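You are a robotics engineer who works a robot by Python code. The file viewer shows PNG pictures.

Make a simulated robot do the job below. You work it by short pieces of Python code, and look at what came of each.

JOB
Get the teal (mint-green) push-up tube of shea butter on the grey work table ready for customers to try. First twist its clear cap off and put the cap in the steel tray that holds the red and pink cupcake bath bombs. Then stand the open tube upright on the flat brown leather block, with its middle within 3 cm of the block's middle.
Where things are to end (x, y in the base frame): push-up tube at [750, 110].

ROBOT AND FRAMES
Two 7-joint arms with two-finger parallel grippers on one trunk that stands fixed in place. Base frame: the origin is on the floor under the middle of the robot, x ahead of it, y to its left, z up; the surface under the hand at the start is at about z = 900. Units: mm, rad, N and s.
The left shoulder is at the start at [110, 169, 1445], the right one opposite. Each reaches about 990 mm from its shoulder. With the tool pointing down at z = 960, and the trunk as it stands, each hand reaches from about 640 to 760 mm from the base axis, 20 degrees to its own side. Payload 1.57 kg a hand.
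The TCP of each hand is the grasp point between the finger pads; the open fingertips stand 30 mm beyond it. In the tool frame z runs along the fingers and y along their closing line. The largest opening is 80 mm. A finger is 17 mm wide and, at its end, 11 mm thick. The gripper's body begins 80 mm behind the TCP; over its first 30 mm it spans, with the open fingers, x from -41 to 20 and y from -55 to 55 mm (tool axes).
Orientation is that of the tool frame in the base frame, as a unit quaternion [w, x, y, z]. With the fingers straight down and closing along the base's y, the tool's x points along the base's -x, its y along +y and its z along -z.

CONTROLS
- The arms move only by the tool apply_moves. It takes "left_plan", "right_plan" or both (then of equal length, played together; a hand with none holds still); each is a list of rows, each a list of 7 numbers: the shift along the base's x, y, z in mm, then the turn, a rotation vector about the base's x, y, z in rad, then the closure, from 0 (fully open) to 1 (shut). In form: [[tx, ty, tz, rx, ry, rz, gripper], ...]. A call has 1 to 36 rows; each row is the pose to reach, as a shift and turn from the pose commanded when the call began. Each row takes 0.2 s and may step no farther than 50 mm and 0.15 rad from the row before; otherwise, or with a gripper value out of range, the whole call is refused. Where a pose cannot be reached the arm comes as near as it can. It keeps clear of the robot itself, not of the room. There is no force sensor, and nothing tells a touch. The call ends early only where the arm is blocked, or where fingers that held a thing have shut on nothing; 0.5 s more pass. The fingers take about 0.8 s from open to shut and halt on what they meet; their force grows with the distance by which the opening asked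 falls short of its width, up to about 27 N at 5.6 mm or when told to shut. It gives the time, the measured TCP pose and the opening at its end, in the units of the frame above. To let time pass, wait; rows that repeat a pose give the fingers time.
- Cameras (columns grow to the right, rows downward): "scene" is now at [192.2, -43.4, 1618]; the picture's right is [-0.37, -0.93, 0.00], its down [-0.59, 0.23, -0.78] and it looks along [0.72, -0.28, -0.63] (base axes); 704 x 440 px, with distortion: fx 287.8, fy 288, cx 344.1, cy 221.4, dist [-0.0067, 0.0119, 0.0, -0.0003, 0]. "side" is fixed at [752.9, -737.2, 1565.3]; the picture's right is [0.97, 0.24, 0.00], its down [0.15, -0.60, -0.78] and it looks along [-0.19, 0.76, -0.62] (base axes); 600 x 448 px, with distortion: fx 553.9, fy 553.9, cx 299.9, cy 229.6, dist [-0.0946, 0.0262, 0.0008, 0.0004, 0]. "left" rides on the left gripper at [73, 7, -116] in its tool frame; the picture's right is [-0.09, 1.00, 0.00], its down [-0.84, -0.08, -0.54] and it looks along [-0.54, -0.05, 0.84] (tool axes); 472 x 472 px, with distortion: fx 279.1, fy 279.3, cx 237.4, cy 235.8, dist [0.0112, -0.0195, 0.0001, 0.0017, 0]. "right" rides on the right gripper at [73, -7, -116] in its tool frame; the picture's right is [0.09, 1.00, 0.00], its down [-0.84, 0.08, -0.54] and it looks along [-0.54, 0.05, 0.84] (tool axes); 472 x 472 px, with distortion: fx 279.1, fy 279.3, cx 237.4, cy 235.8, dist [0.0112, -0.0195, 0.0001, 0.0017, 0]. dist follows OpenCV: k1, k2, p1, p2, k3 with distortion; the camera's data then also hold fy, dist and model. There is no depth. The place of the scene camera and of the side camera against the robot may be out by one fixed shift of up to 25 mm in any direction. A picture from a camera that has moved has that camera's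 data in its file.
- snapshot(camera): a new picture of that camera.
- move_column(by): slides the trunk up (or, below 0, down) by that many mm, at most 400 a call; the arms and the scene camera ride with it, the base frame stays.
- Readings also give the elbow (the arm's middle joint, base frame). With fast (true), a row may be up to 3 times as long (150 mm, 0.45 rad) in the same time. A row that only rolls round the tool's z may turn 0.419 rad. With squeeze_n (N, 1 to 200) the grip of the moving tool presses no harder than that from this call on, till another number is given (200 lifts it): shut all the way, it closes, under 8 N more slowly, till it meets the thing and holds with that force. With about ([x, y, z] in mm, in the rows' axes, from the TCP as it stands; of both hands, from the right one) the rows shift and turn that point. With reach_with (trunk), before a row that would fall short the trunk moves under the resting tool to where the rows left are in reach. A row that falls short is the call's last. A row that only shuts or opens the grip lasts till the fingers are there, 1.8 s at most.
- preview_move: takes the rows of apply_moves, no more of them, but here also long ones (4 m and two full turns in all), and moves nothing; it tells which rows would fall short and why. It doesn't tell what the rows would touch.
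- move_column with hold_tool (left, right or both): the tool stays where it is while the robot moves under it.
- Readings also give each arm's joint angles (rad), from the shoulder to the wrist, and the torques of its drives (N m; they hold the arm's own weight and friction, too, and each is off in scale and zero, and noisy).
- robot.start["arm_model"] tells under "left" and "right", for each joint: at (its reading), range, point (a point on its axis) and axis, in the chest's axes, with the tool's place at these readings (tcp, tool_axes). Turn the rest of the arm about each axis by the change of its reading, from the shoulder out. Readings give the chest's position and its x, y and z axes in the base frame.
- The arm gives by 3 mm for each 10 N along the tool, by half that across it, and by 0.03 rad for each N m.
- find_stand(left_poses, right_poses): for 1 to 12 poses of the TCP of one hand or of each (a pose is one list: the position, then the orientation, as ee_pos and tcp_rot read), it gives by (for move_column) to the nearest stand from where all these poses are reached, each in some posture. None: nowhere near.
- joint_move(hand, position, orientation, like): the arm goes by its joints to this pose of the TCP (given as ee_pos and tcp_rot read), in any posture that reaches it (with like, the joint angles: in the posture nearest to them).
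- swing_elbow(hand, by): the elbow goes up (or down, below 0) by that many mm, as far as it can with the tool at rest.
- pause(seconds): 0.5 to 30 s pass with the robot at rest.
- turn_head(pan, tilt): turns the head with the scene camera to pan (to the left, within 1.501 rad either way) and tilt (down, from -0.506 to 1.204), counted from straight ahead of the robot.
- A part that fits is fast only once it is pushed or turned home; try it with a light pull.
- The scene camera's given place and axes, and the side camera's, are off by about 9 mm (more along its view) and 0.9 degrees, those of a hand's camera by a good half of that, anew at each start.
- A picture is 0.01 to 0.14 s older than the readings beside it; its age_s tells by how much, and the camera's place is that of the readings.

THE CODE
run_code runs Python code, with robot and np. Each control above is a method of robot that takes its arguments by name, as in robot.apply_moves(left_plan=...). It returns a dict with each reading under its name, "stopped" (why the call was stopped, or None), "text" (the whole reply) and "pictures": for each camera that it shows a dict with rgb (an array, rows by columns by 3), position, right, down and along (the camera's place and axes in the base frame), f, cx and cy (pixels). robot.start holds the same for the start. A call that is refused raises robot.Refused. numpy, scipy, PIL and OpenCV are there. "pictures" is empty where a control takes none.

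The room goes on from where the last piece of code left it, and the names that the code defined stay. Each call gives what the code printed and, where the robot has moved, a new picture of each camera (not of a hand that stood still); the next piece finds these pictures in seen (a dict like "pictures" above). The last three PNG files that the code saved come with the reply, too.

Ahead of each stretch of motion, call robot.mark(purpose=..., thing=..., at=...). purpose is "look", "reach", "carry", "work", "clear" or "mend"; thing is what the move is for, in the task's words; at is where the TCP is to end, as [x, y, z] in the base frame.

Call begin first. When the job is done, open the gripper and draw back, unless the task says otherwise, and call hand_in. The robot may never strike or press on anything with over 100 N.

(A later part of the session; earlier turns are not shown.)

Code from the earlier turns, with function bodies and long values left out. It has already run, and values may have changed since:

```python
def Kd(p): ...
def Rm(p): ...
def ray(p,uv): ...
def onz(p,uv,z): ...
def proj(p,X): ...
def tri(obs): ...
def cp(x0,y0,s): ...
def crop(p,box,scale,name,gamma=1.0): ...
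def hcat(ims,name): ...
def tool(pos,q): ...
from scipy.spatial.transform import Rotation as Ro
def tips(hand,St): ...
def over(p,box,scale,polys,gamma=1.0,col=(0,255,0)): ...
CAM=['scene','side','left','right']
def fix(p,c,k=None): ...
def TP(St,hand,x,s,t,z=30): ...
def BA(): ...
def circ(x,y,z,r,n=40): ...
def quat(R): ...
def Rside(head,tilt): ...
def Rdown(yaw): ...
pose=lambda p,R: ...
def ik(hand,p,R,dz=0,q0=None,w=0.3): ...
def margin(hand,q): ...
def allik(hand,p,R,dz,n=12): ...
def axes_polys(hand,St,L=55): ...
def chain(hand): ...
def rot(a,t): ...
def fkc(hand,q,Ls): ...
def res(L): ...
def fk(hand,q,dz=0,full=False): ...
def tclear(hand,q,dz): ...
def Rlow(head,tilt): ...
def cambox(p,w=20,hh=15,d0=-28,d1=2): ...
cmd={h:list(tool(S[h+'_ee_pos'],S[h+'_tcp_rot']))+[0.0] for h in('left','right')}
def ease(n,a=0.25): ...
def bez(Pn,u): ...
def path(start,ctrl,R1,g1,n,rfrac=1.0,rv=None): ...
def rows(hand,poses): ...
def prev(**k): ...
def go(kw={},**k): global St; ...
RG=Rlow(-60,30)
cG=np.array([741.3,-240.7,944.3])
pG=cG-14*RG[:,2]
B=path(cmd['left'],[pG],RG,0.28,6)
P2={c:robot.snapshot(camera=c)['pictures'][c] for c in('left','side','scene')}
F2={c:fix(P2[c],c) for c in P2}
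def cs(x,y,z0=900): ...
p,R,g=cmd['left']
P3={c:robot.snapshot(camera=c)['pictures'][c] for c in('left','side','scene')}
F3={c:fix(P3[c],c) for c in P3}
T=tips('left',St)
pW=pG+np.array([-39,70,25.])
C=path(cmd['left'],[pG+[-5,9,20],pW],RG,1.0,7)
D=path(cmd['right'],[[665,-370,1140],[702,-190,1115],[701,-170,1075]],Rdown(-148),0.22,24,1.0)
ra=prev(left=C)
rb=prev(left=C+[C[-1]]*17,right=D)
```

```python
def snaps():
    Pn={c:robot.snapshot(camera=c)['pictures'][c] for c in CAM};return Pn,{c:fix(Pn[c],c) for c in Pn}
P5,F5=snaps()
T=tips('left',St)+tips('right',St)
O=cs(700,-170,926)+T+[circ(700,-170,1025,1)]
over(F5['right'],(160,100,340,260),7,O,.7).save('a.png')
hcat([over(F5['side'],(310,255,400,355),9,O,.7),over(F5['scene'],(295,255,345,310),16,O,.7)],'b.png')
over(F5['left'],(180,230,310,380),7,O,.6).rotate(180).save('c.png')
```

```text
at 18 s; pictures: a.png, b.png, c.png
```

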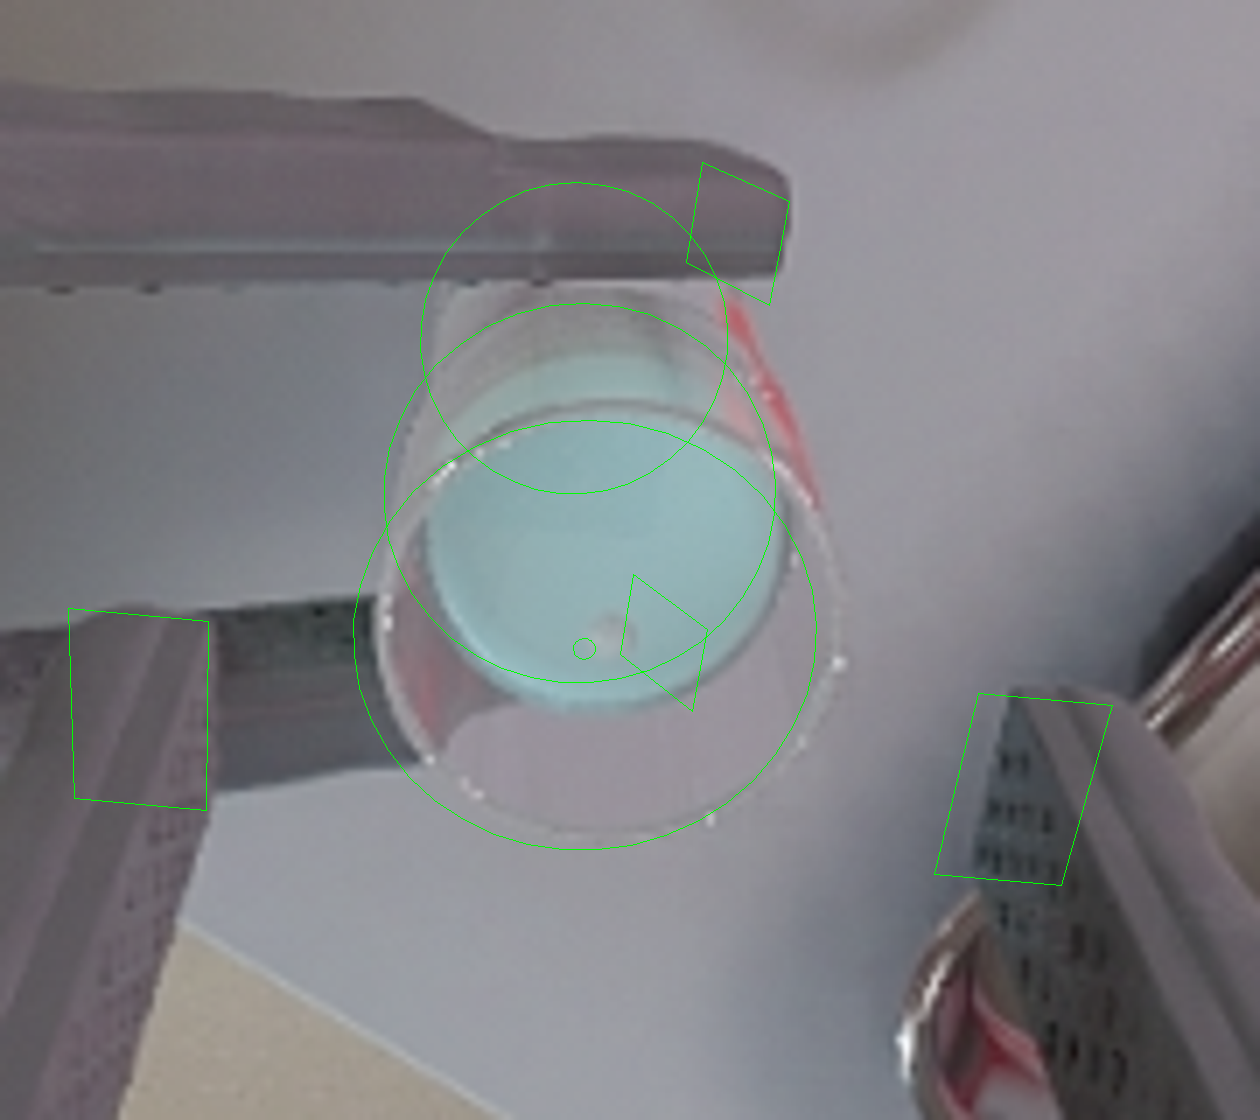

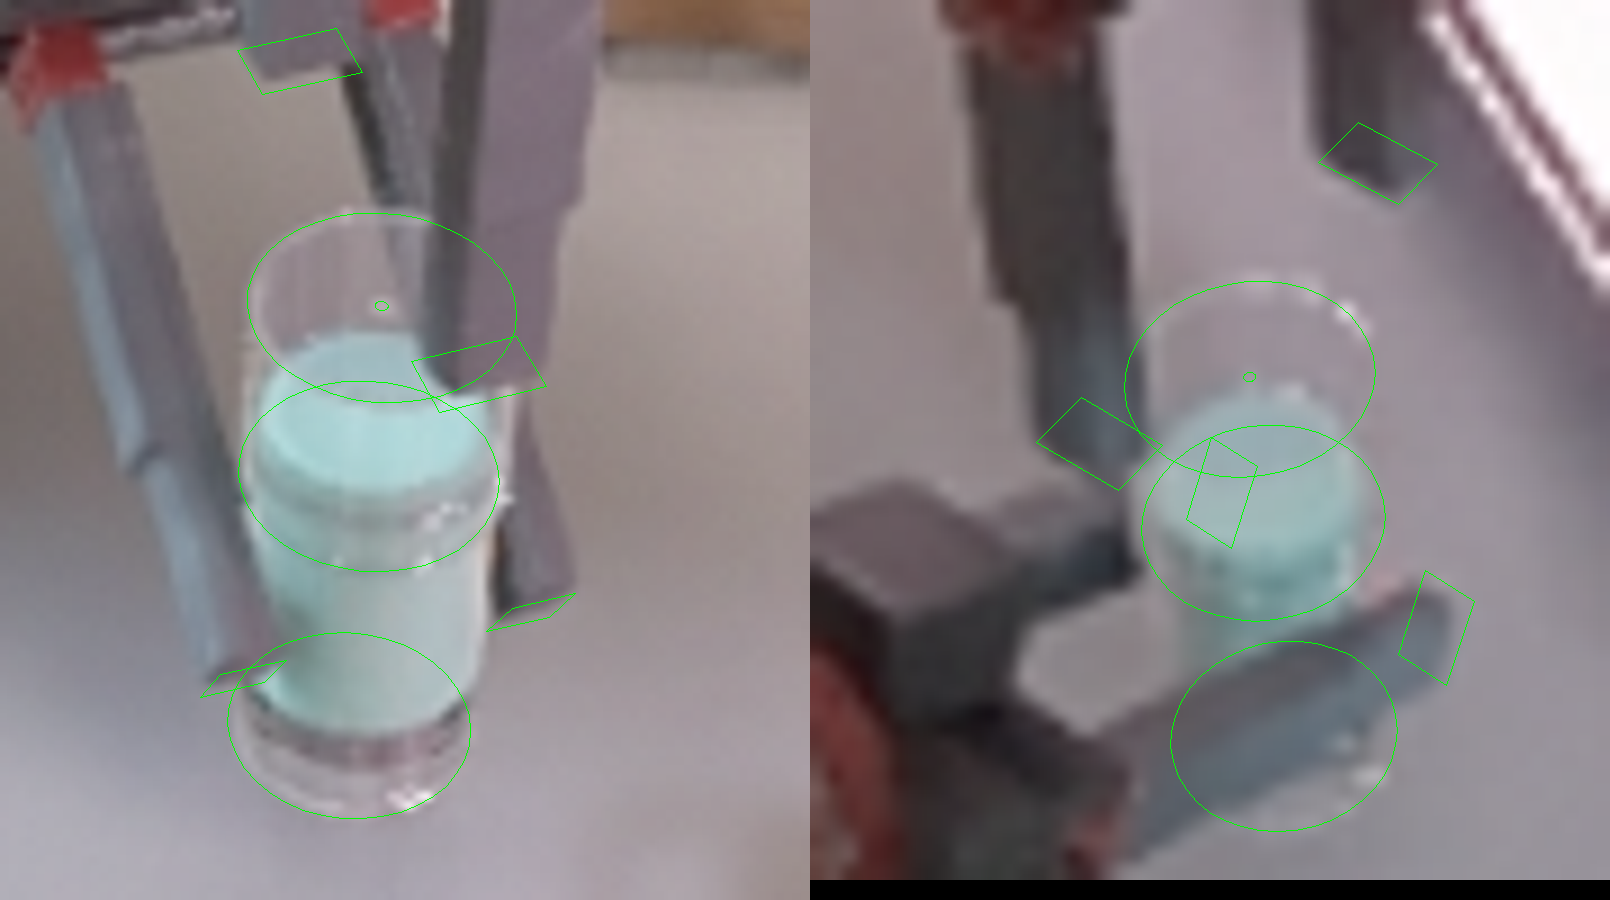

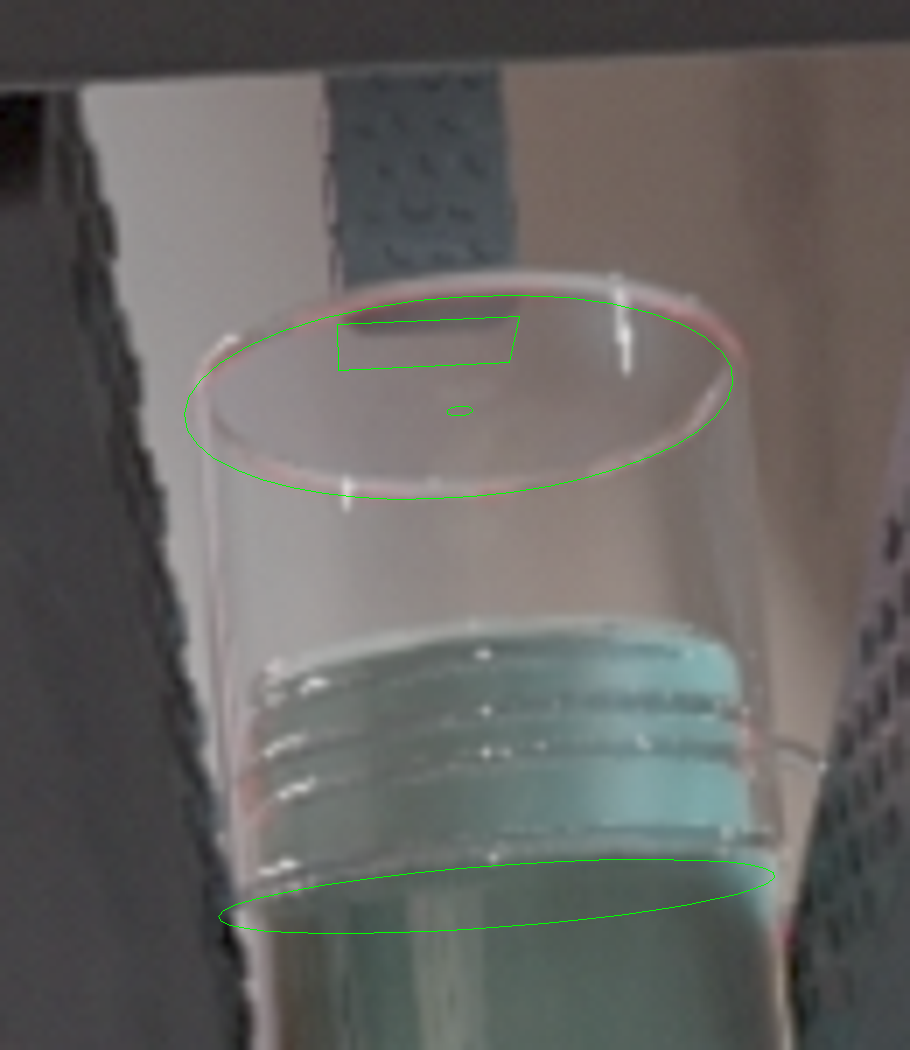

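```python
pC=np.array([701,-170,1034.5])
E=path(cmd['right'],[pC],cmd['right'][1],0.22,5)
E=E+[[pC,cmd['right'][1],0.22]]
r=prev(right=E)
if 'every row' in r['text']:
    r6=go(right=E+[[pC,cmd['right'][1],1.0]])
P6,F6=snaps()
hcat([crop(P5['left'],(170,110,310,380),4,None,.6).rotate(180),crop(P6['left'],(170,110,310,380),4,None,.6).rotate(180),crop(P6['right'],(160,100,340,320),5,None,.7)],'a.png')
```

```text
every row is in reach
t: 19.9
left_ee_pos: [694.0, -157.8, 977.6]
left_tcp_rot: [0.434, 0.433, 0.749, -0.251]
left_opening: 38.7
left_joint angles: [0.414, 0.195, -0.475, 0.22, 0.143, -0.361, -1.1]
left_joint torques: [0.41, 11.06, -7.58, 1.9, 1.65, 1.03, -0.01]
left_elbow: [392.3, 77.5, 1097.9]
right_ee_pos: [699.9, -168.8, 1036.6]
right_tcp_rot: [0.001, 0.962, 0.275, -0.001]
right_opening: 41.9
right_joint angles: [0.583, 0.562, -0.398, 0.0, 0.08, -0.552, 2.8]
right_joint torques: [-2.01, 10.84, -1.48, 3.86, 0.92, -1.35, 0.04]
right_elbow: [506.5, -207.9, 1319.7]
right joints allow a turn about the tool's z of: [0.175, -5.76]
trunk travel left (down, up): [-759.0, 131.0]
chest position: [3.7, -1.3, 1361.7]
chest axes: [[1.0, 0.0, -0.0034], [0.0, 1.0, 0.0006], [0.0034, -0.0006, 1.0]]
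head pan, tilt: [-0.375, 0.677]
right err [-1.1  1.2  2.1] [-0.14  0.08 -0.09]
at 20 s; pictures: scene, right, side
```

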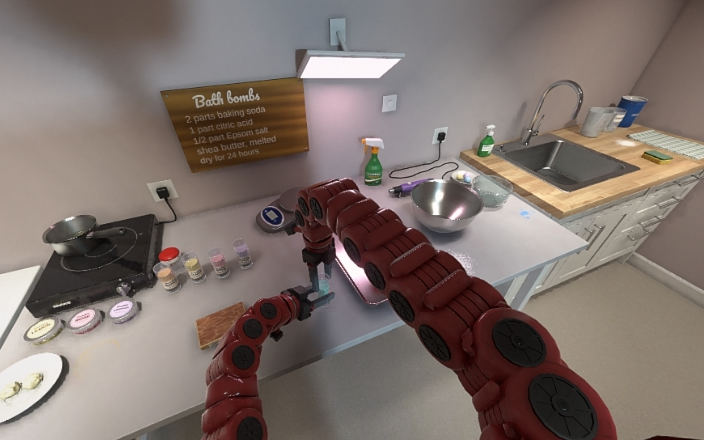

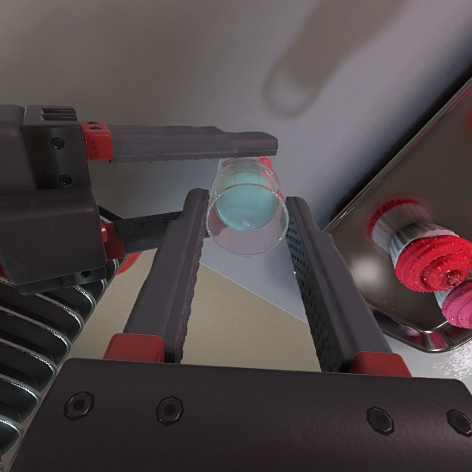

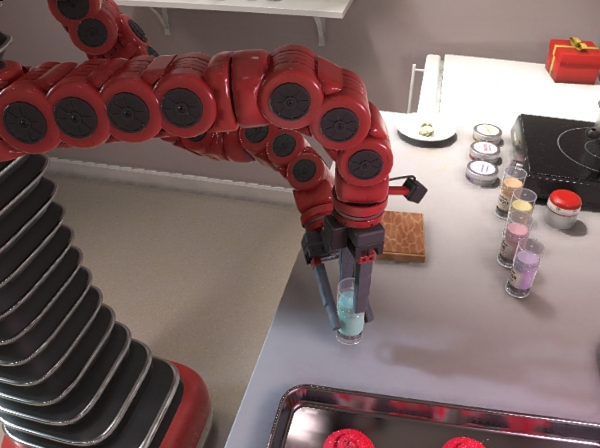

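```python
P6,F6=snaps()
hcat([crop(P5['left'],(170,110,310,380),4,None,.6).rotate(180),crop(P6['left'],(170,110,310,380),4,None,.6).rotate(180),crop(P6['right'],(160,100,340,320),5,None,.7)],'d.png')
hcat([crop(P5['side'],(310,255,400,355),9,None,.7),crop(P6['side'],(310,255,400,355),9,None,.7)],'e.png')
```

```text
at 20 s; pictures: e.png
```

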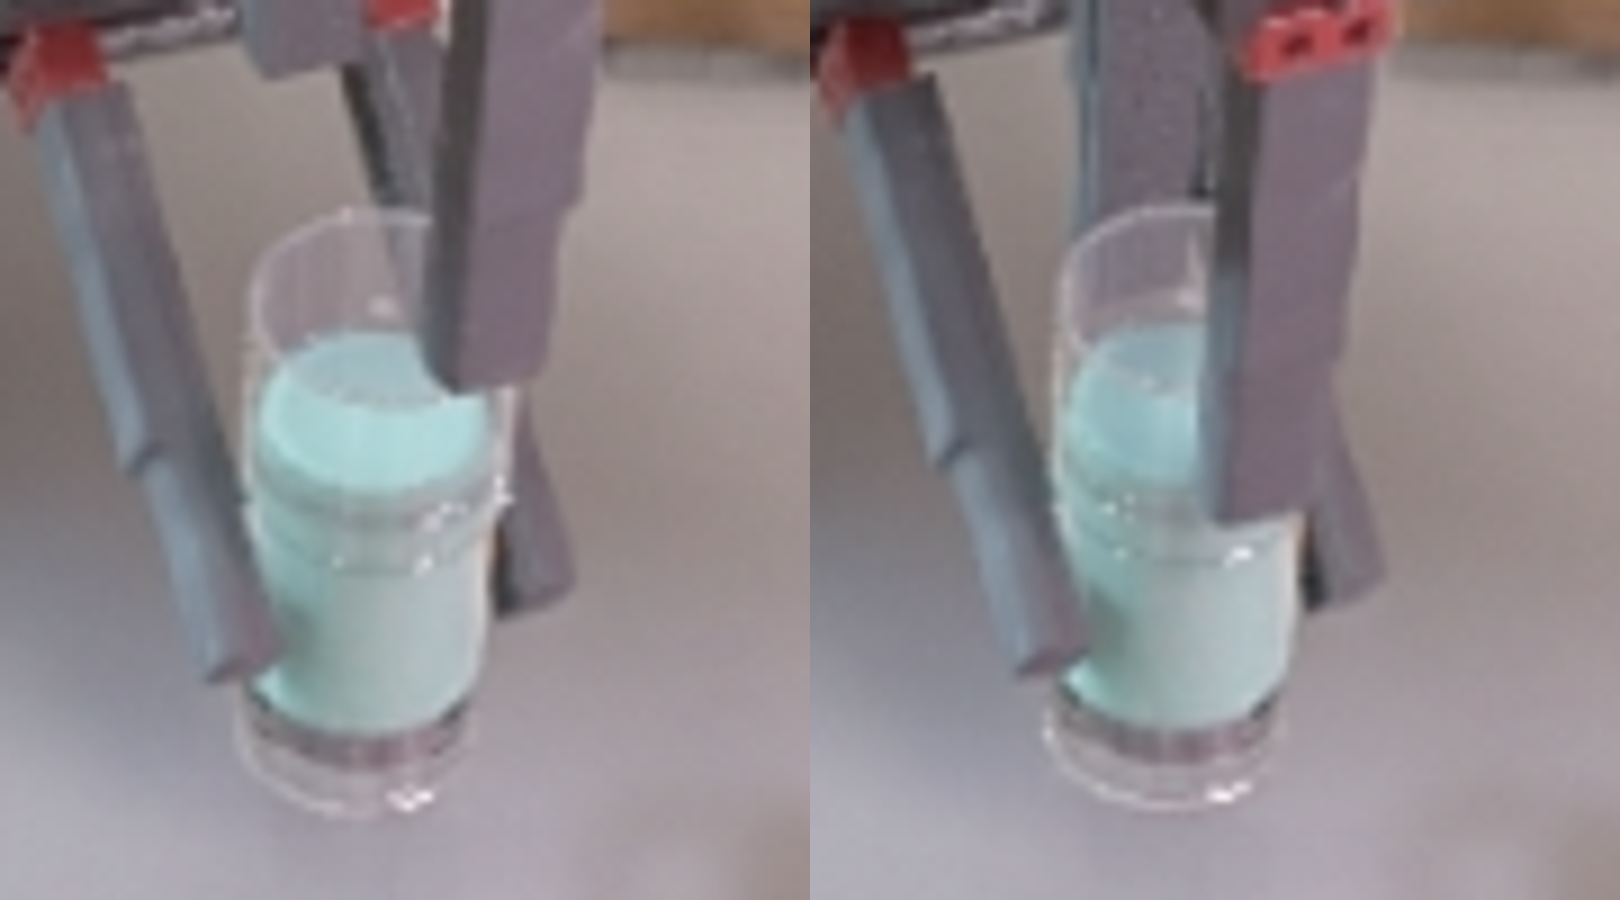

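```python
hcat([crop(P5['left'],(170,110,310,380),4,None,.6).rotate(180),crop(P6['left'],(170,110,310,380),4,None,.6).rotate(180),crop(P6['right'],(175,100,325,320),5,None,.7)],'d.png')
```

```text
at 20 s; pictures: d.png
```

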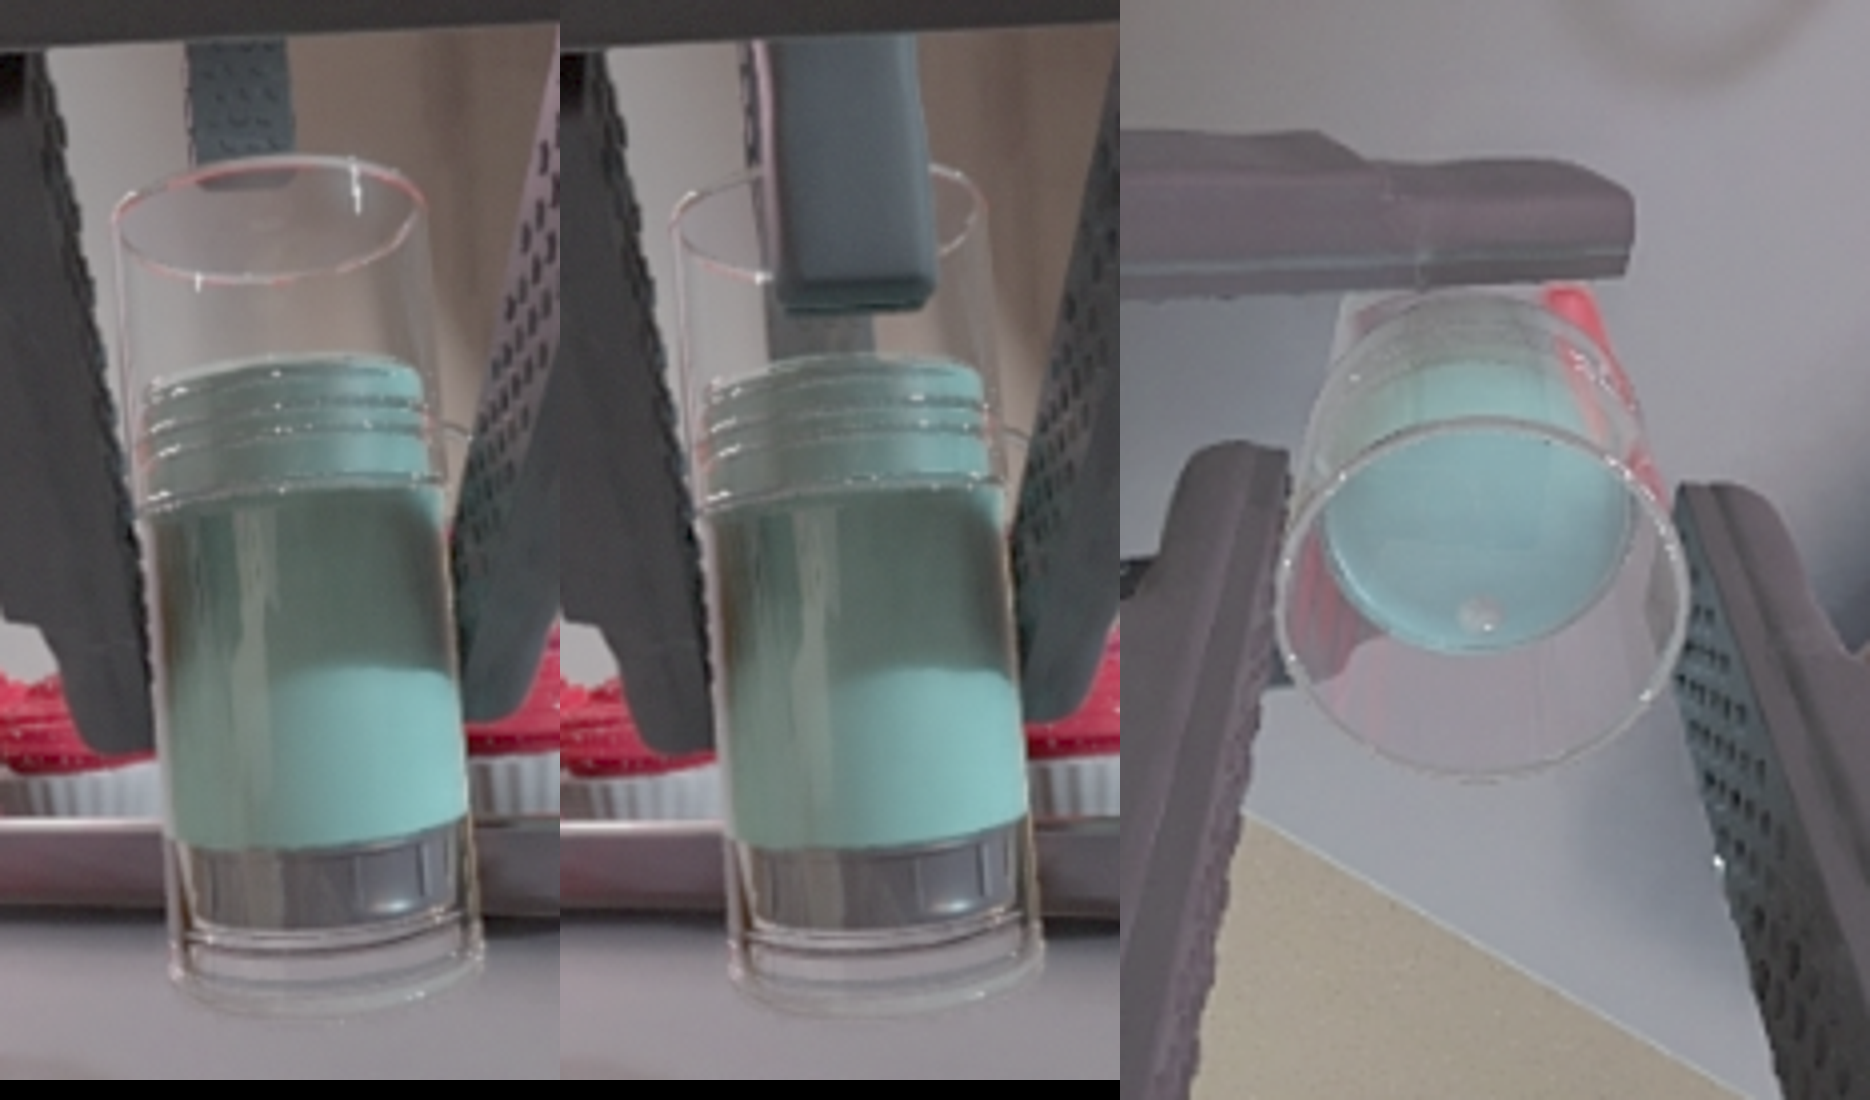

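```python
def twist(start,dyaw,dp,n,dxy=(0,0,0)):
    p0,Ra,g=start;w=np.ones(n);w[0]=w[-1]=0.5;s=np.cumsum(w)/w.sum()
    return [[p0+np.array(dp)*u+np.array(dxy)*min(1,4*u),Ro.from_euler('z',dyaw*u,degrees=True).as_matrix()@Ra,g] for u in s]
G=twist(cmd['right'],160,[0,0,1.8],20,[0.7,-1.2,0])
r=prev(right=G)
if 'every row' in r['text']:
    robot.mark(purpose='work',thing='clear cap',at=[702,-171,1039])
    r7=go(right=G)
P7,F7=snaps()
hcat([crop(P6['left'],(170,110,310,380),4,None,.6).rotate(180),crop(P7['left'],(170,110,310,380),4,None,.6).rotate(180),crop(P7['right'],(175,100,325,320),5,None,.7)],'d.png')
```

```text
every row is in reach
t: 24.4
left_ee_pos: [693.8, -159.2, 977.7]
left_tcp_rot: [0.431, 0.433, 0.752, -0.249]
left_opening: 38.7
left_joint angles: [0.412, 0.199, -0.475, 0.216, 0.136, -0.358, -1.084]
left_joint torques: [1.44, 9.1, -5.5, 2.54, 1.35, -0.11, -0.13]
left_elbow: [391.3, 75.5, 1100.4]
right_ee_pos: [701.3, -171.0, 1038.1]
right_tcp_rot: [0.001, -0.103, 0.995, -0.001]
right_opening: 41.9
right_joint angles: [0.59, 0.553, -0.398, 0.014, 0.061, -0.562, 0.005]
right_joint torques: [0.47, 16.13, 2.79, 6.61, -0.46, 0.64, -0.16]
right_elbow: [507.0, -208.4, 1316.3]
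right joints allow a turn about the tool's z of: [3.142, -2.967]
trunk travel left (down, up): [-759.0, 131.0]
chest position: [3.7, -1.3, 1361.7]
chest axes: [[1.0, 0.0, -0.0034], [0.0, 1.0, 0.0006], [0.0034, -0.0006, 1.0]]
head pan, tilt: [-0.375, 0.677]
right err [-0.4  0.2  1.8] [-0.1  -0.13 -0.18]
at 24 s; pictures: scene, right, side, d.png
```

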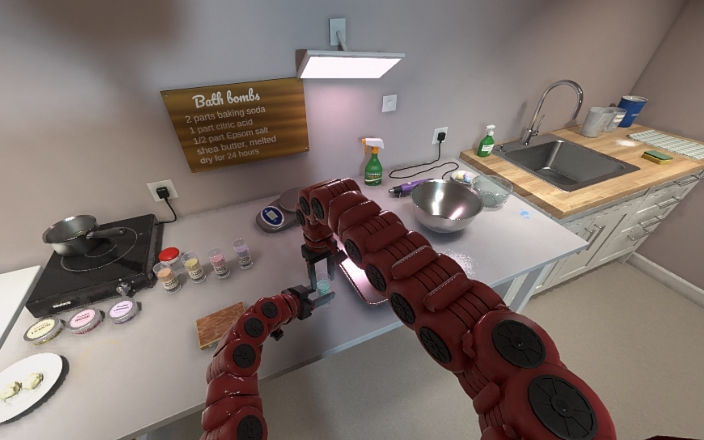

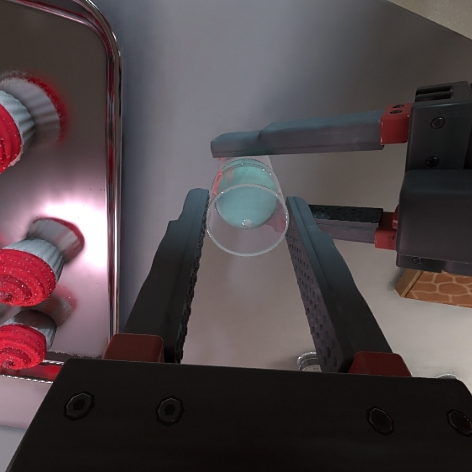

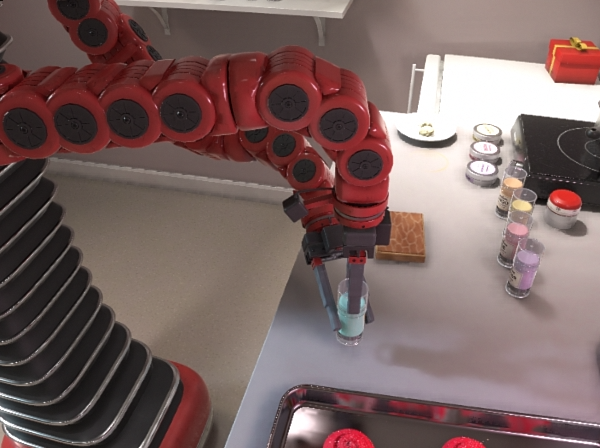

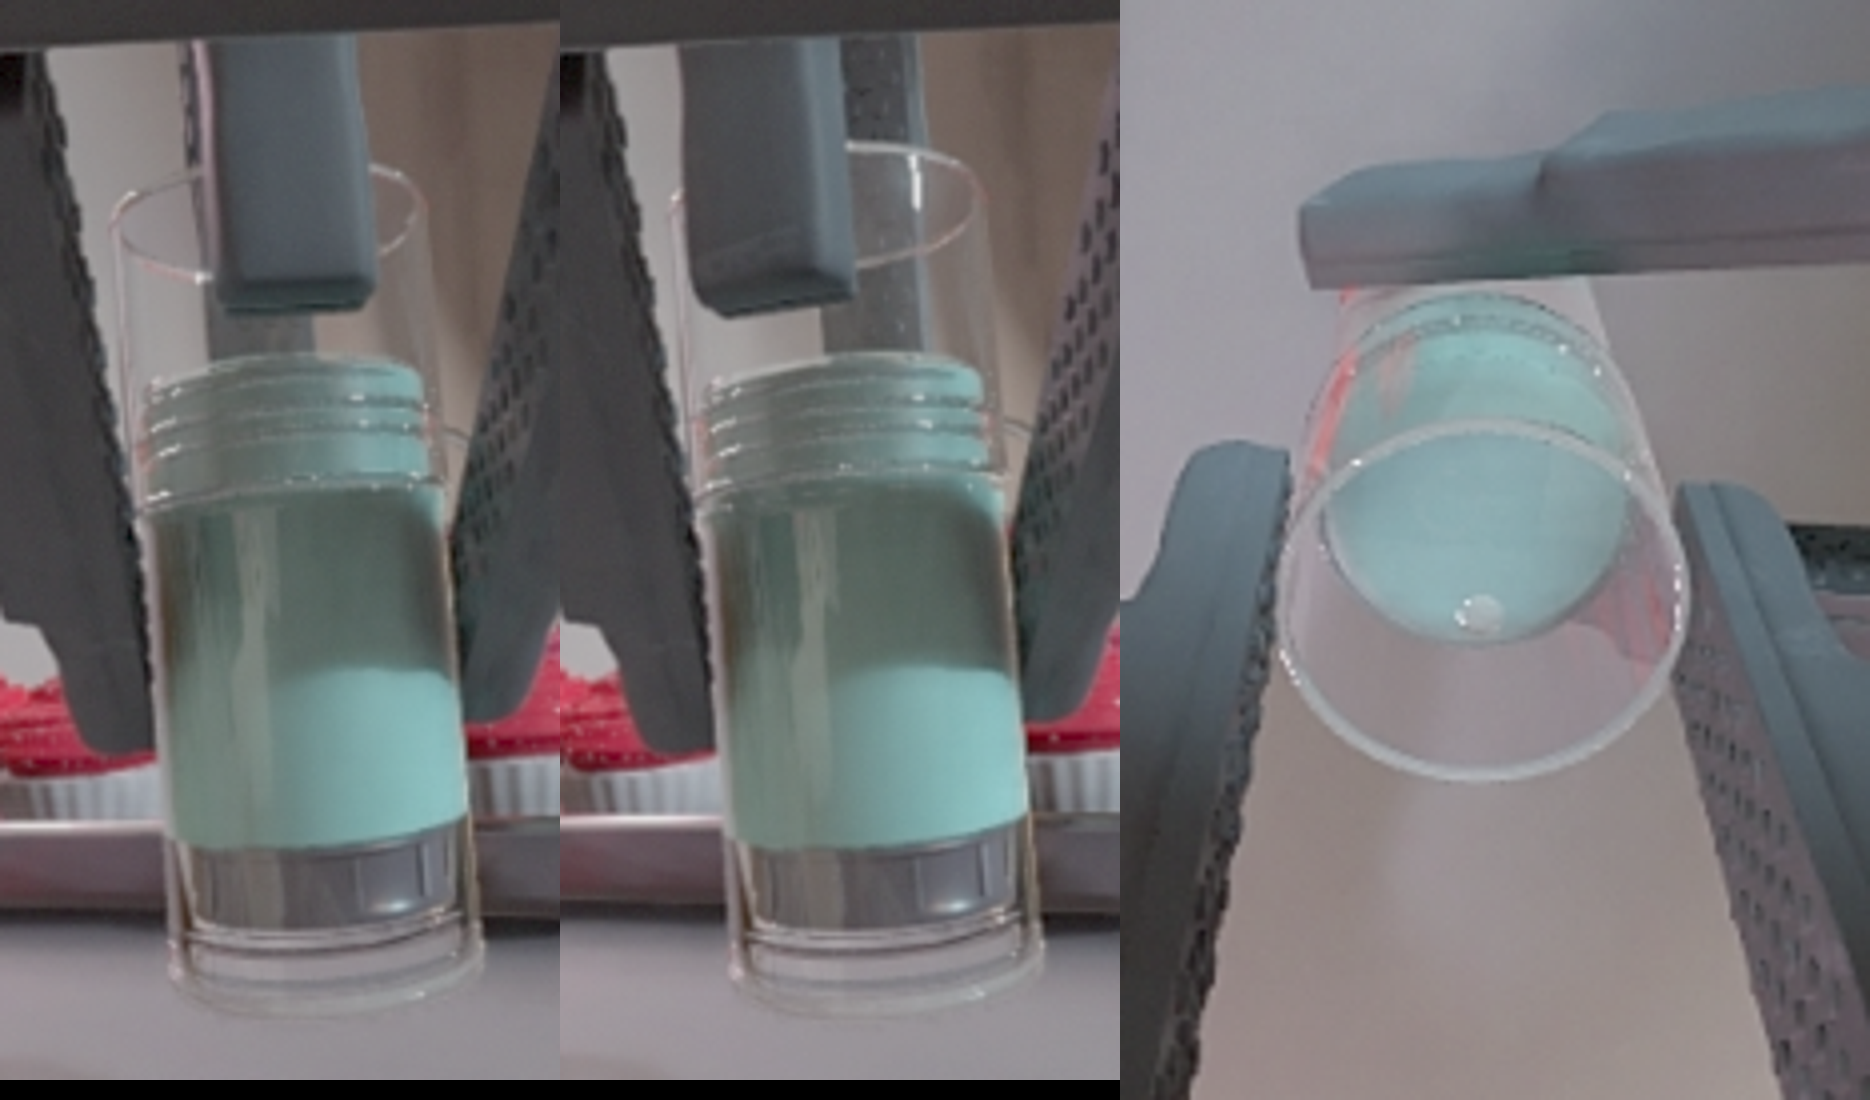

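```python
G=twist(cmd['right'],162,[0,0,1.6],20,[-0.3,0.5,0])
r=prev(right=G)
if 'every row' in r['text']:
    r8=go(right=G)
P8,F8=snaps()
hcat([crop(P6['left'],(170,110,310,380),4,None,.6).rotate(180),crop(P8['left'],(170,110,310,380),4,None,.6).rotate(180),crop(P8['right'],(175,100,325,320),5,None,.7)],'d.png')
```

```text
every row is in reach
t: 29.1
left_ee_pos: [693.3, -159.4, 977.7]
left_tcp_rot: [0.432, 0.433, 0.751, -0.249]
left_opening: 38.7
left_joint angles: [0.412, 0.197, -0.475, 0.218, 0.138, -0.358, -1.091]
left_joint torques: [1.46, 12.45, -4.92, 4.75, 1.24, 1.37, 0.0]
left_elbow: [391.3, 75.5, 1100.4]
right_ee_pos: [700.0, -171.6, 1039.2]
right_tcp_rot: [-0.003, 0.998, -0.057, -0.001]
right_opening: 41.9
right_joint angles: [0.59, 0.553, -0.394, 0.016, 0.068, -0.565, -2.822]
right_joint torques: [0.67, 13.47, 2.0, 3.16, -0.27, -1.01, -0.06]
right_elbow: [509.8, -209.2, 1315.0]
right joints allow a turn about the tool's z of: [5.934, -0.175]
trunk travel left (down, up): [-759.0, 131.0]
chest position: [3.7, -1.2, 1361.7]
chest axes: [[1.0, 0.0, -0.0034], [0.0, 1.0, 0.0005], [0.0034, -0.0005, 1.0]]
head pan, tilt: [-0.375, 0.677]
right err [-1.4 -0.9  1.3] [ 0.35  0.1  -0.54]
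at 29 s; pictures: scene, right, side, d.png
```

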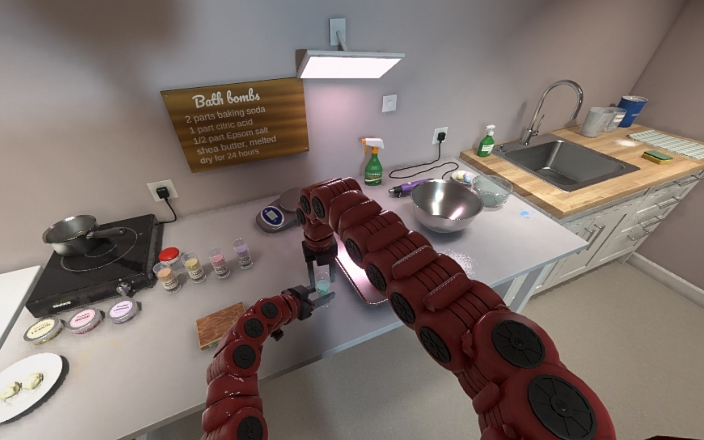

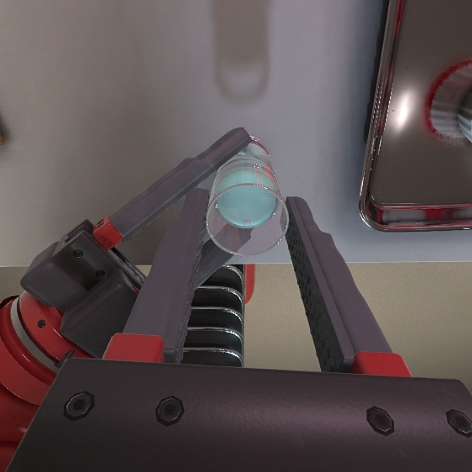

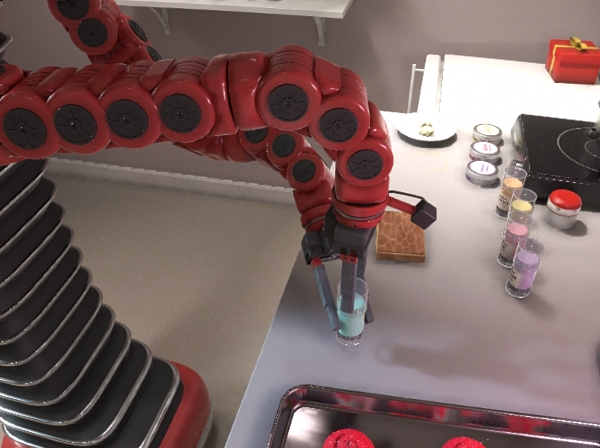

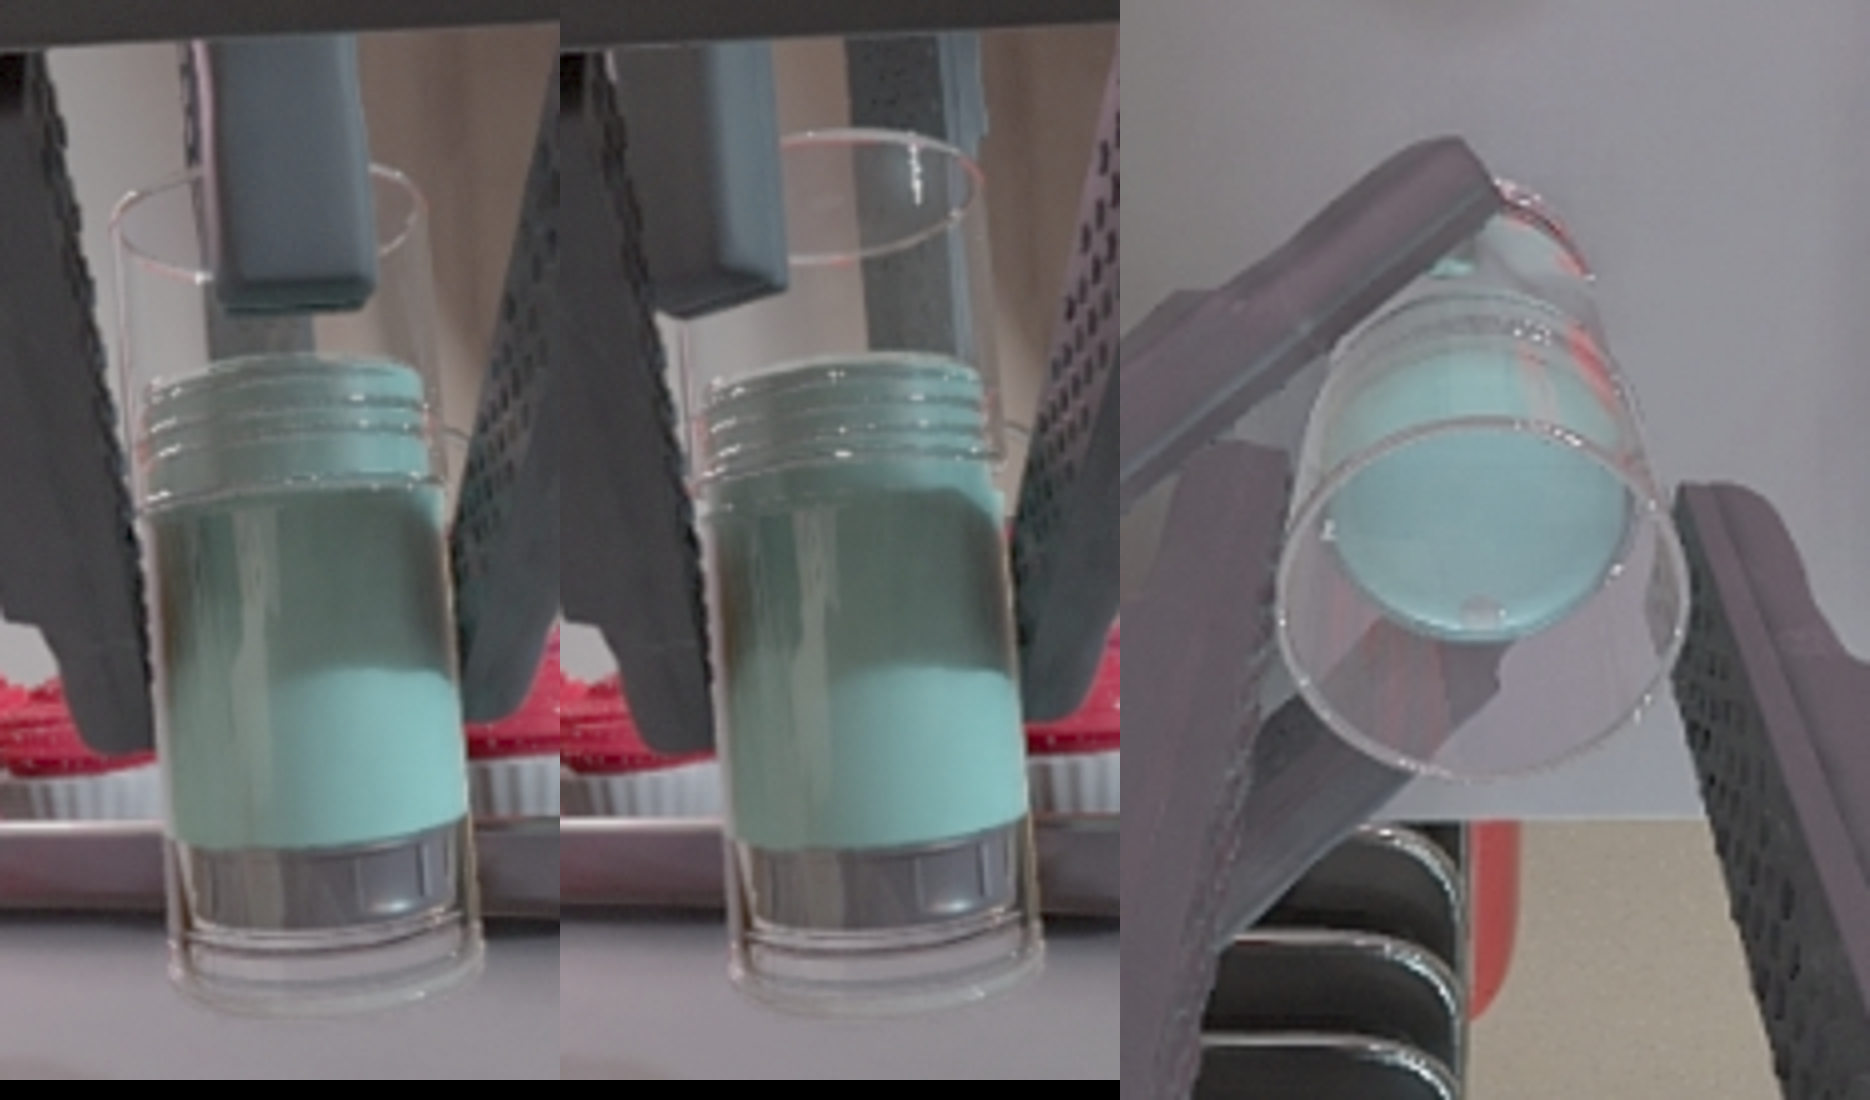

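```python
p,R,g=cmd['right']
r9=go(right=[[p+[0,0,2],R,g],[p+[0,0,4],R,g]])
P9,F9=snaps()
hcat([crop(P8['left'],(170,110,310,380),4,None,.6).rotate(180),crop(P9['left'],(170,110,310,380),4,None,.6).rotate(180),crop(P9['right'],(175,100,325,320),5,None,.7)],'d.png')
```

```text
t: 30.0
left_ee_pos: [693.5, -158.8, 978.5]
left_tcp_rot: [0.434, 0.433, 0.749, -0.25]
left_opening: 38.7
left_joint angles: [0.41, 0.197, -0.475, 0.22, 0.134, -0.361, -1.091]
left_joint torques: [2.38, 6.21, 0.63, -0.45, 0.12, 0.19, 0.04]
left_elbow: [393.2, 77.1, 1101.8]
right_ee_pos: [700.0, -170.8, 1042.2]
right_tcp_rot: [-0.003, 0.999, -0.053, 0.001]
right_opening: 41.9
right_joint angles: [0.599, 0.553, -0.4, 0.017, 0.068, -0.567, -2.824]
right_joint torques: [1.27, 20.2, 2.16, 7.43, -0.16, -1.4, -0.12]
right_elbow: [505.5, -214.2, 1316.6]
right joints allow a turn about the tool's z of: [5.934, -0.175]
trunk travel left (down, up): [-759.0, 131.0]
chest position: [3.7, -1.2, 1361.7]
chest axes: [[1.0, 0.0, -0.0034], [0.0, 1.0, 0.0005], [0.0034, -0.0005, 1.0]]
head pan, tilt: [-0.375, 0.677]
right err [-1.4 -0.1  0.3] [ 0.34 -0.13 -0.07]
at 30 s; pictures: scene, side, d.png
```

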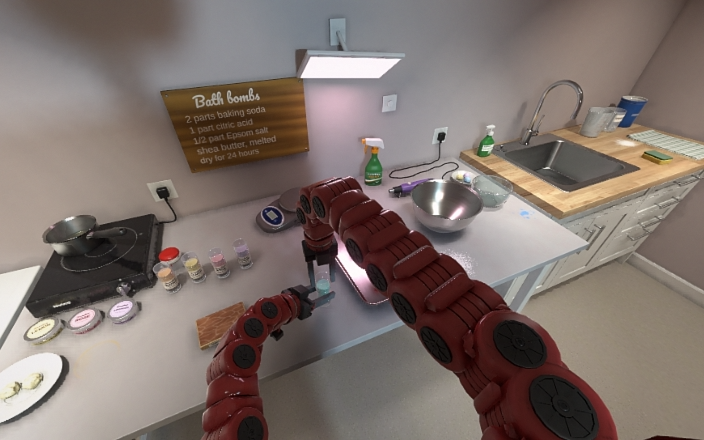

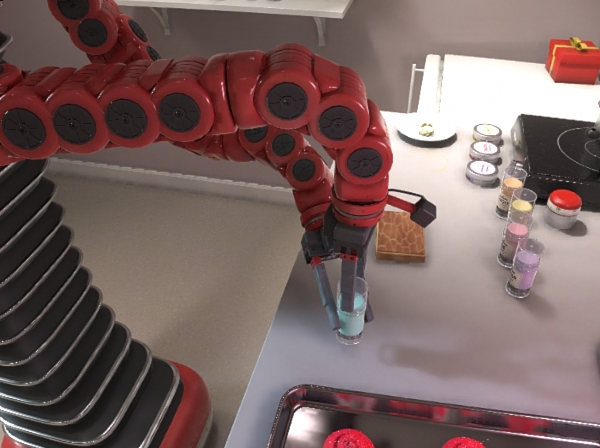

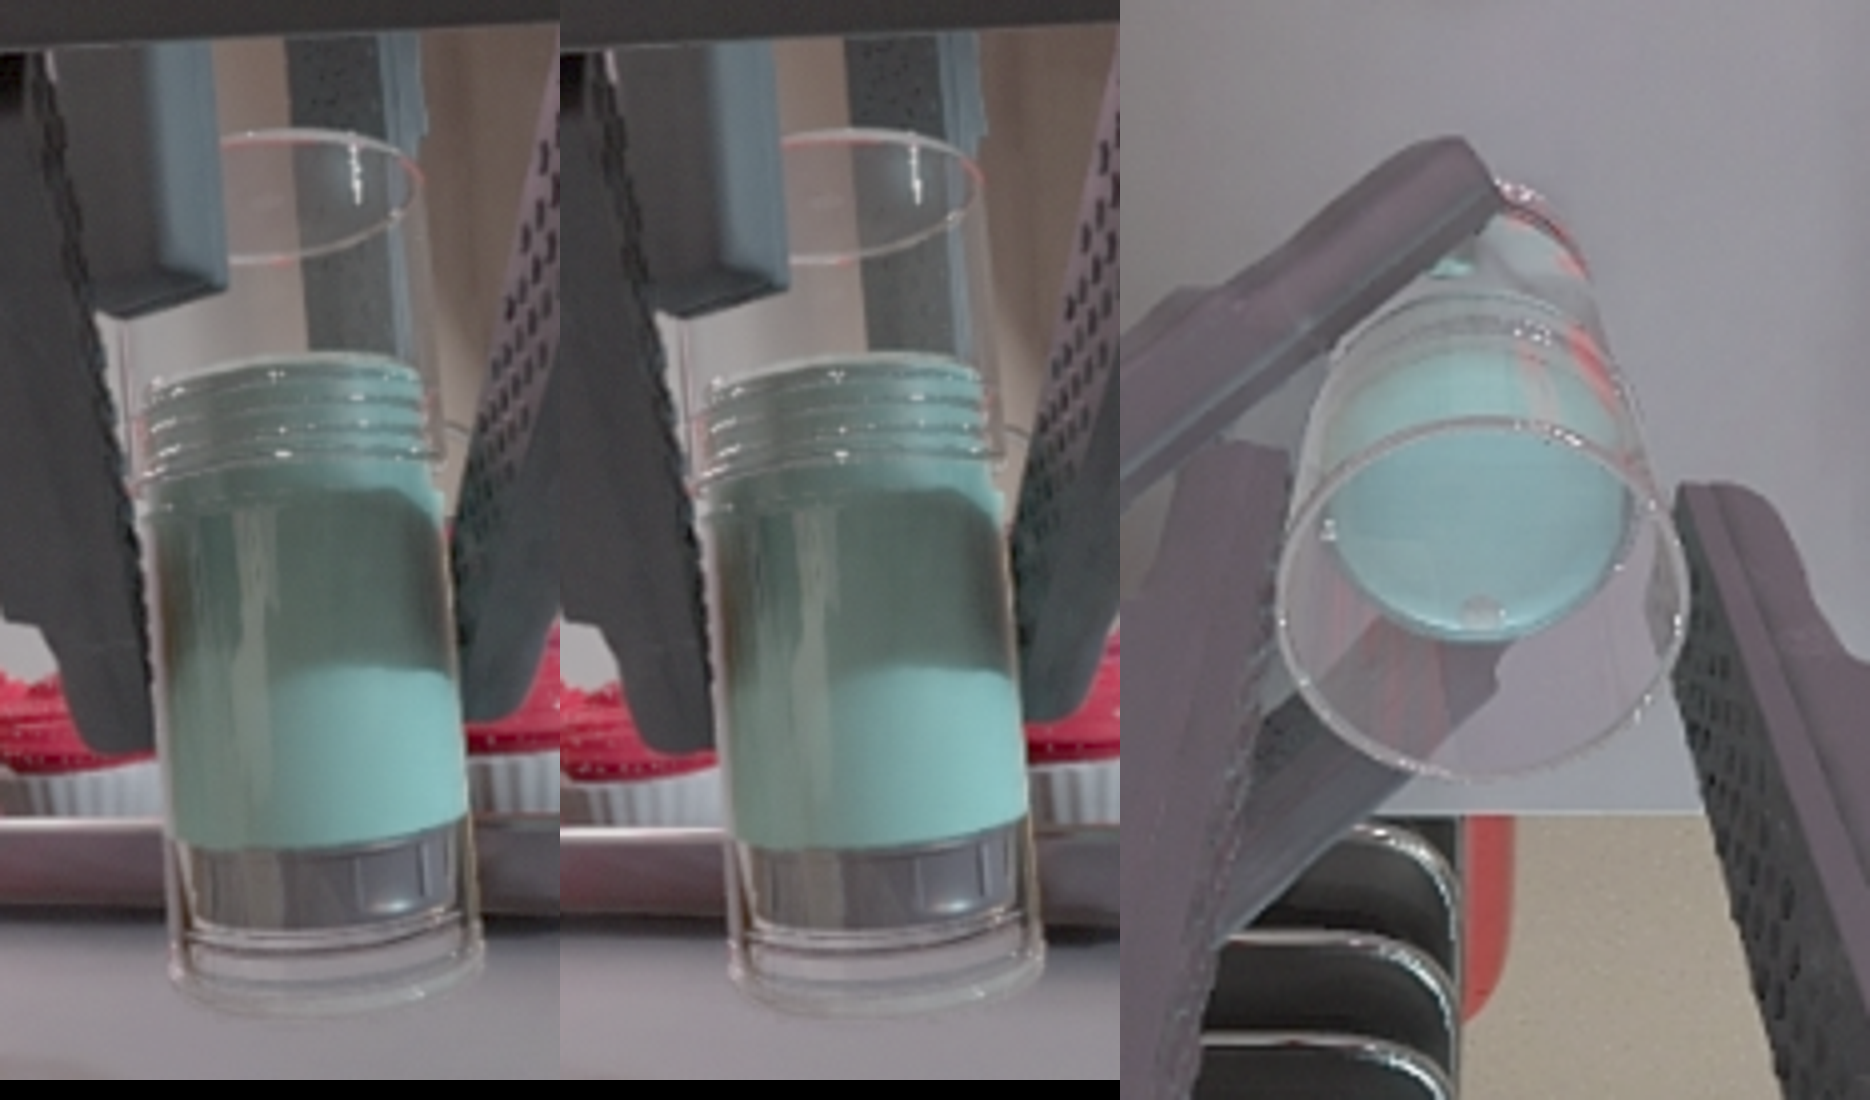

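```python
p2=np.array([701.6,-171.1,1037.9]);R=cmd['right'][1]
H=[[p2,R,1.0],[p2,R,0.3]]+twist([p2,R,0.3],-322,[0,0,0],16)
H=H+[[p2,H[-1][1],0.3],[p2,H[-1][1],1.0]]
r=prev(right=H)
if 'every row' in r['text']:
    robot.mark(purpose='work',thing='clear cap',at=[702,-171,1038])
    r10=go(right=H)
P10,F10=snaps()
hcat([crop(P8['left'],(170,110,310,380),4,None,.6).rotate(180),crop(P10['left'],(170,110,310,380),4,None,.6).rotate(180),crop(P10['right'],(175,100,325,320),5,None,.7)],'d.png')
```

```text
every row is in reach
t: 35.7
left_ee_pos: [694.0, -159.0, 976.5]
left_tcp_rot: [0.432, 0.433, 0.75, -0.25]
left_opening: 38.7
left_joint angles: [0.414, 0.199, -0.478, 0.22, 0.131, -0.361, -1.086]
left_joint torques: [1.77, 11.65, -5.5, 5.09, 1.5, 0.76, 0.05]
left_elbow: [394.8, 75.6, 1097.2]
right_ee_pos: [701.0, -171.2, 1040.1]
right_tcp_rot: [-0.002, 0.961, 0.275, -0.001]
right_opening: 41.8
right_joint angles: [0.581, 0.571, -0.391, -0.003, 0.103, -0.552, 2.791]
right_joint torques: [0.59, 14.31, 2.21, 4.16, -0.39, 0.09, -0.04]
right_elbow: [506.9, -208.3, 1322.1]
right joints allow a turn about the tool's z of: [0.175, -5.76]
trunk travel left (down, up): [-759.0, 131.0]
chest position: [3.9, -0.6, 1357.3]
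chest axes: [[1.0, 0.0, -0.0035], [0.0, 1.0, 0.0005], [0.0035, -0.0005, 1.0]]
head pan, tilt: [-0.375, 0.677]
right err [-0.6 -0.1  2.2] [ 0.19  0.17 -0.06]
at 36 s; pictures: scene, right, side, d.png
```

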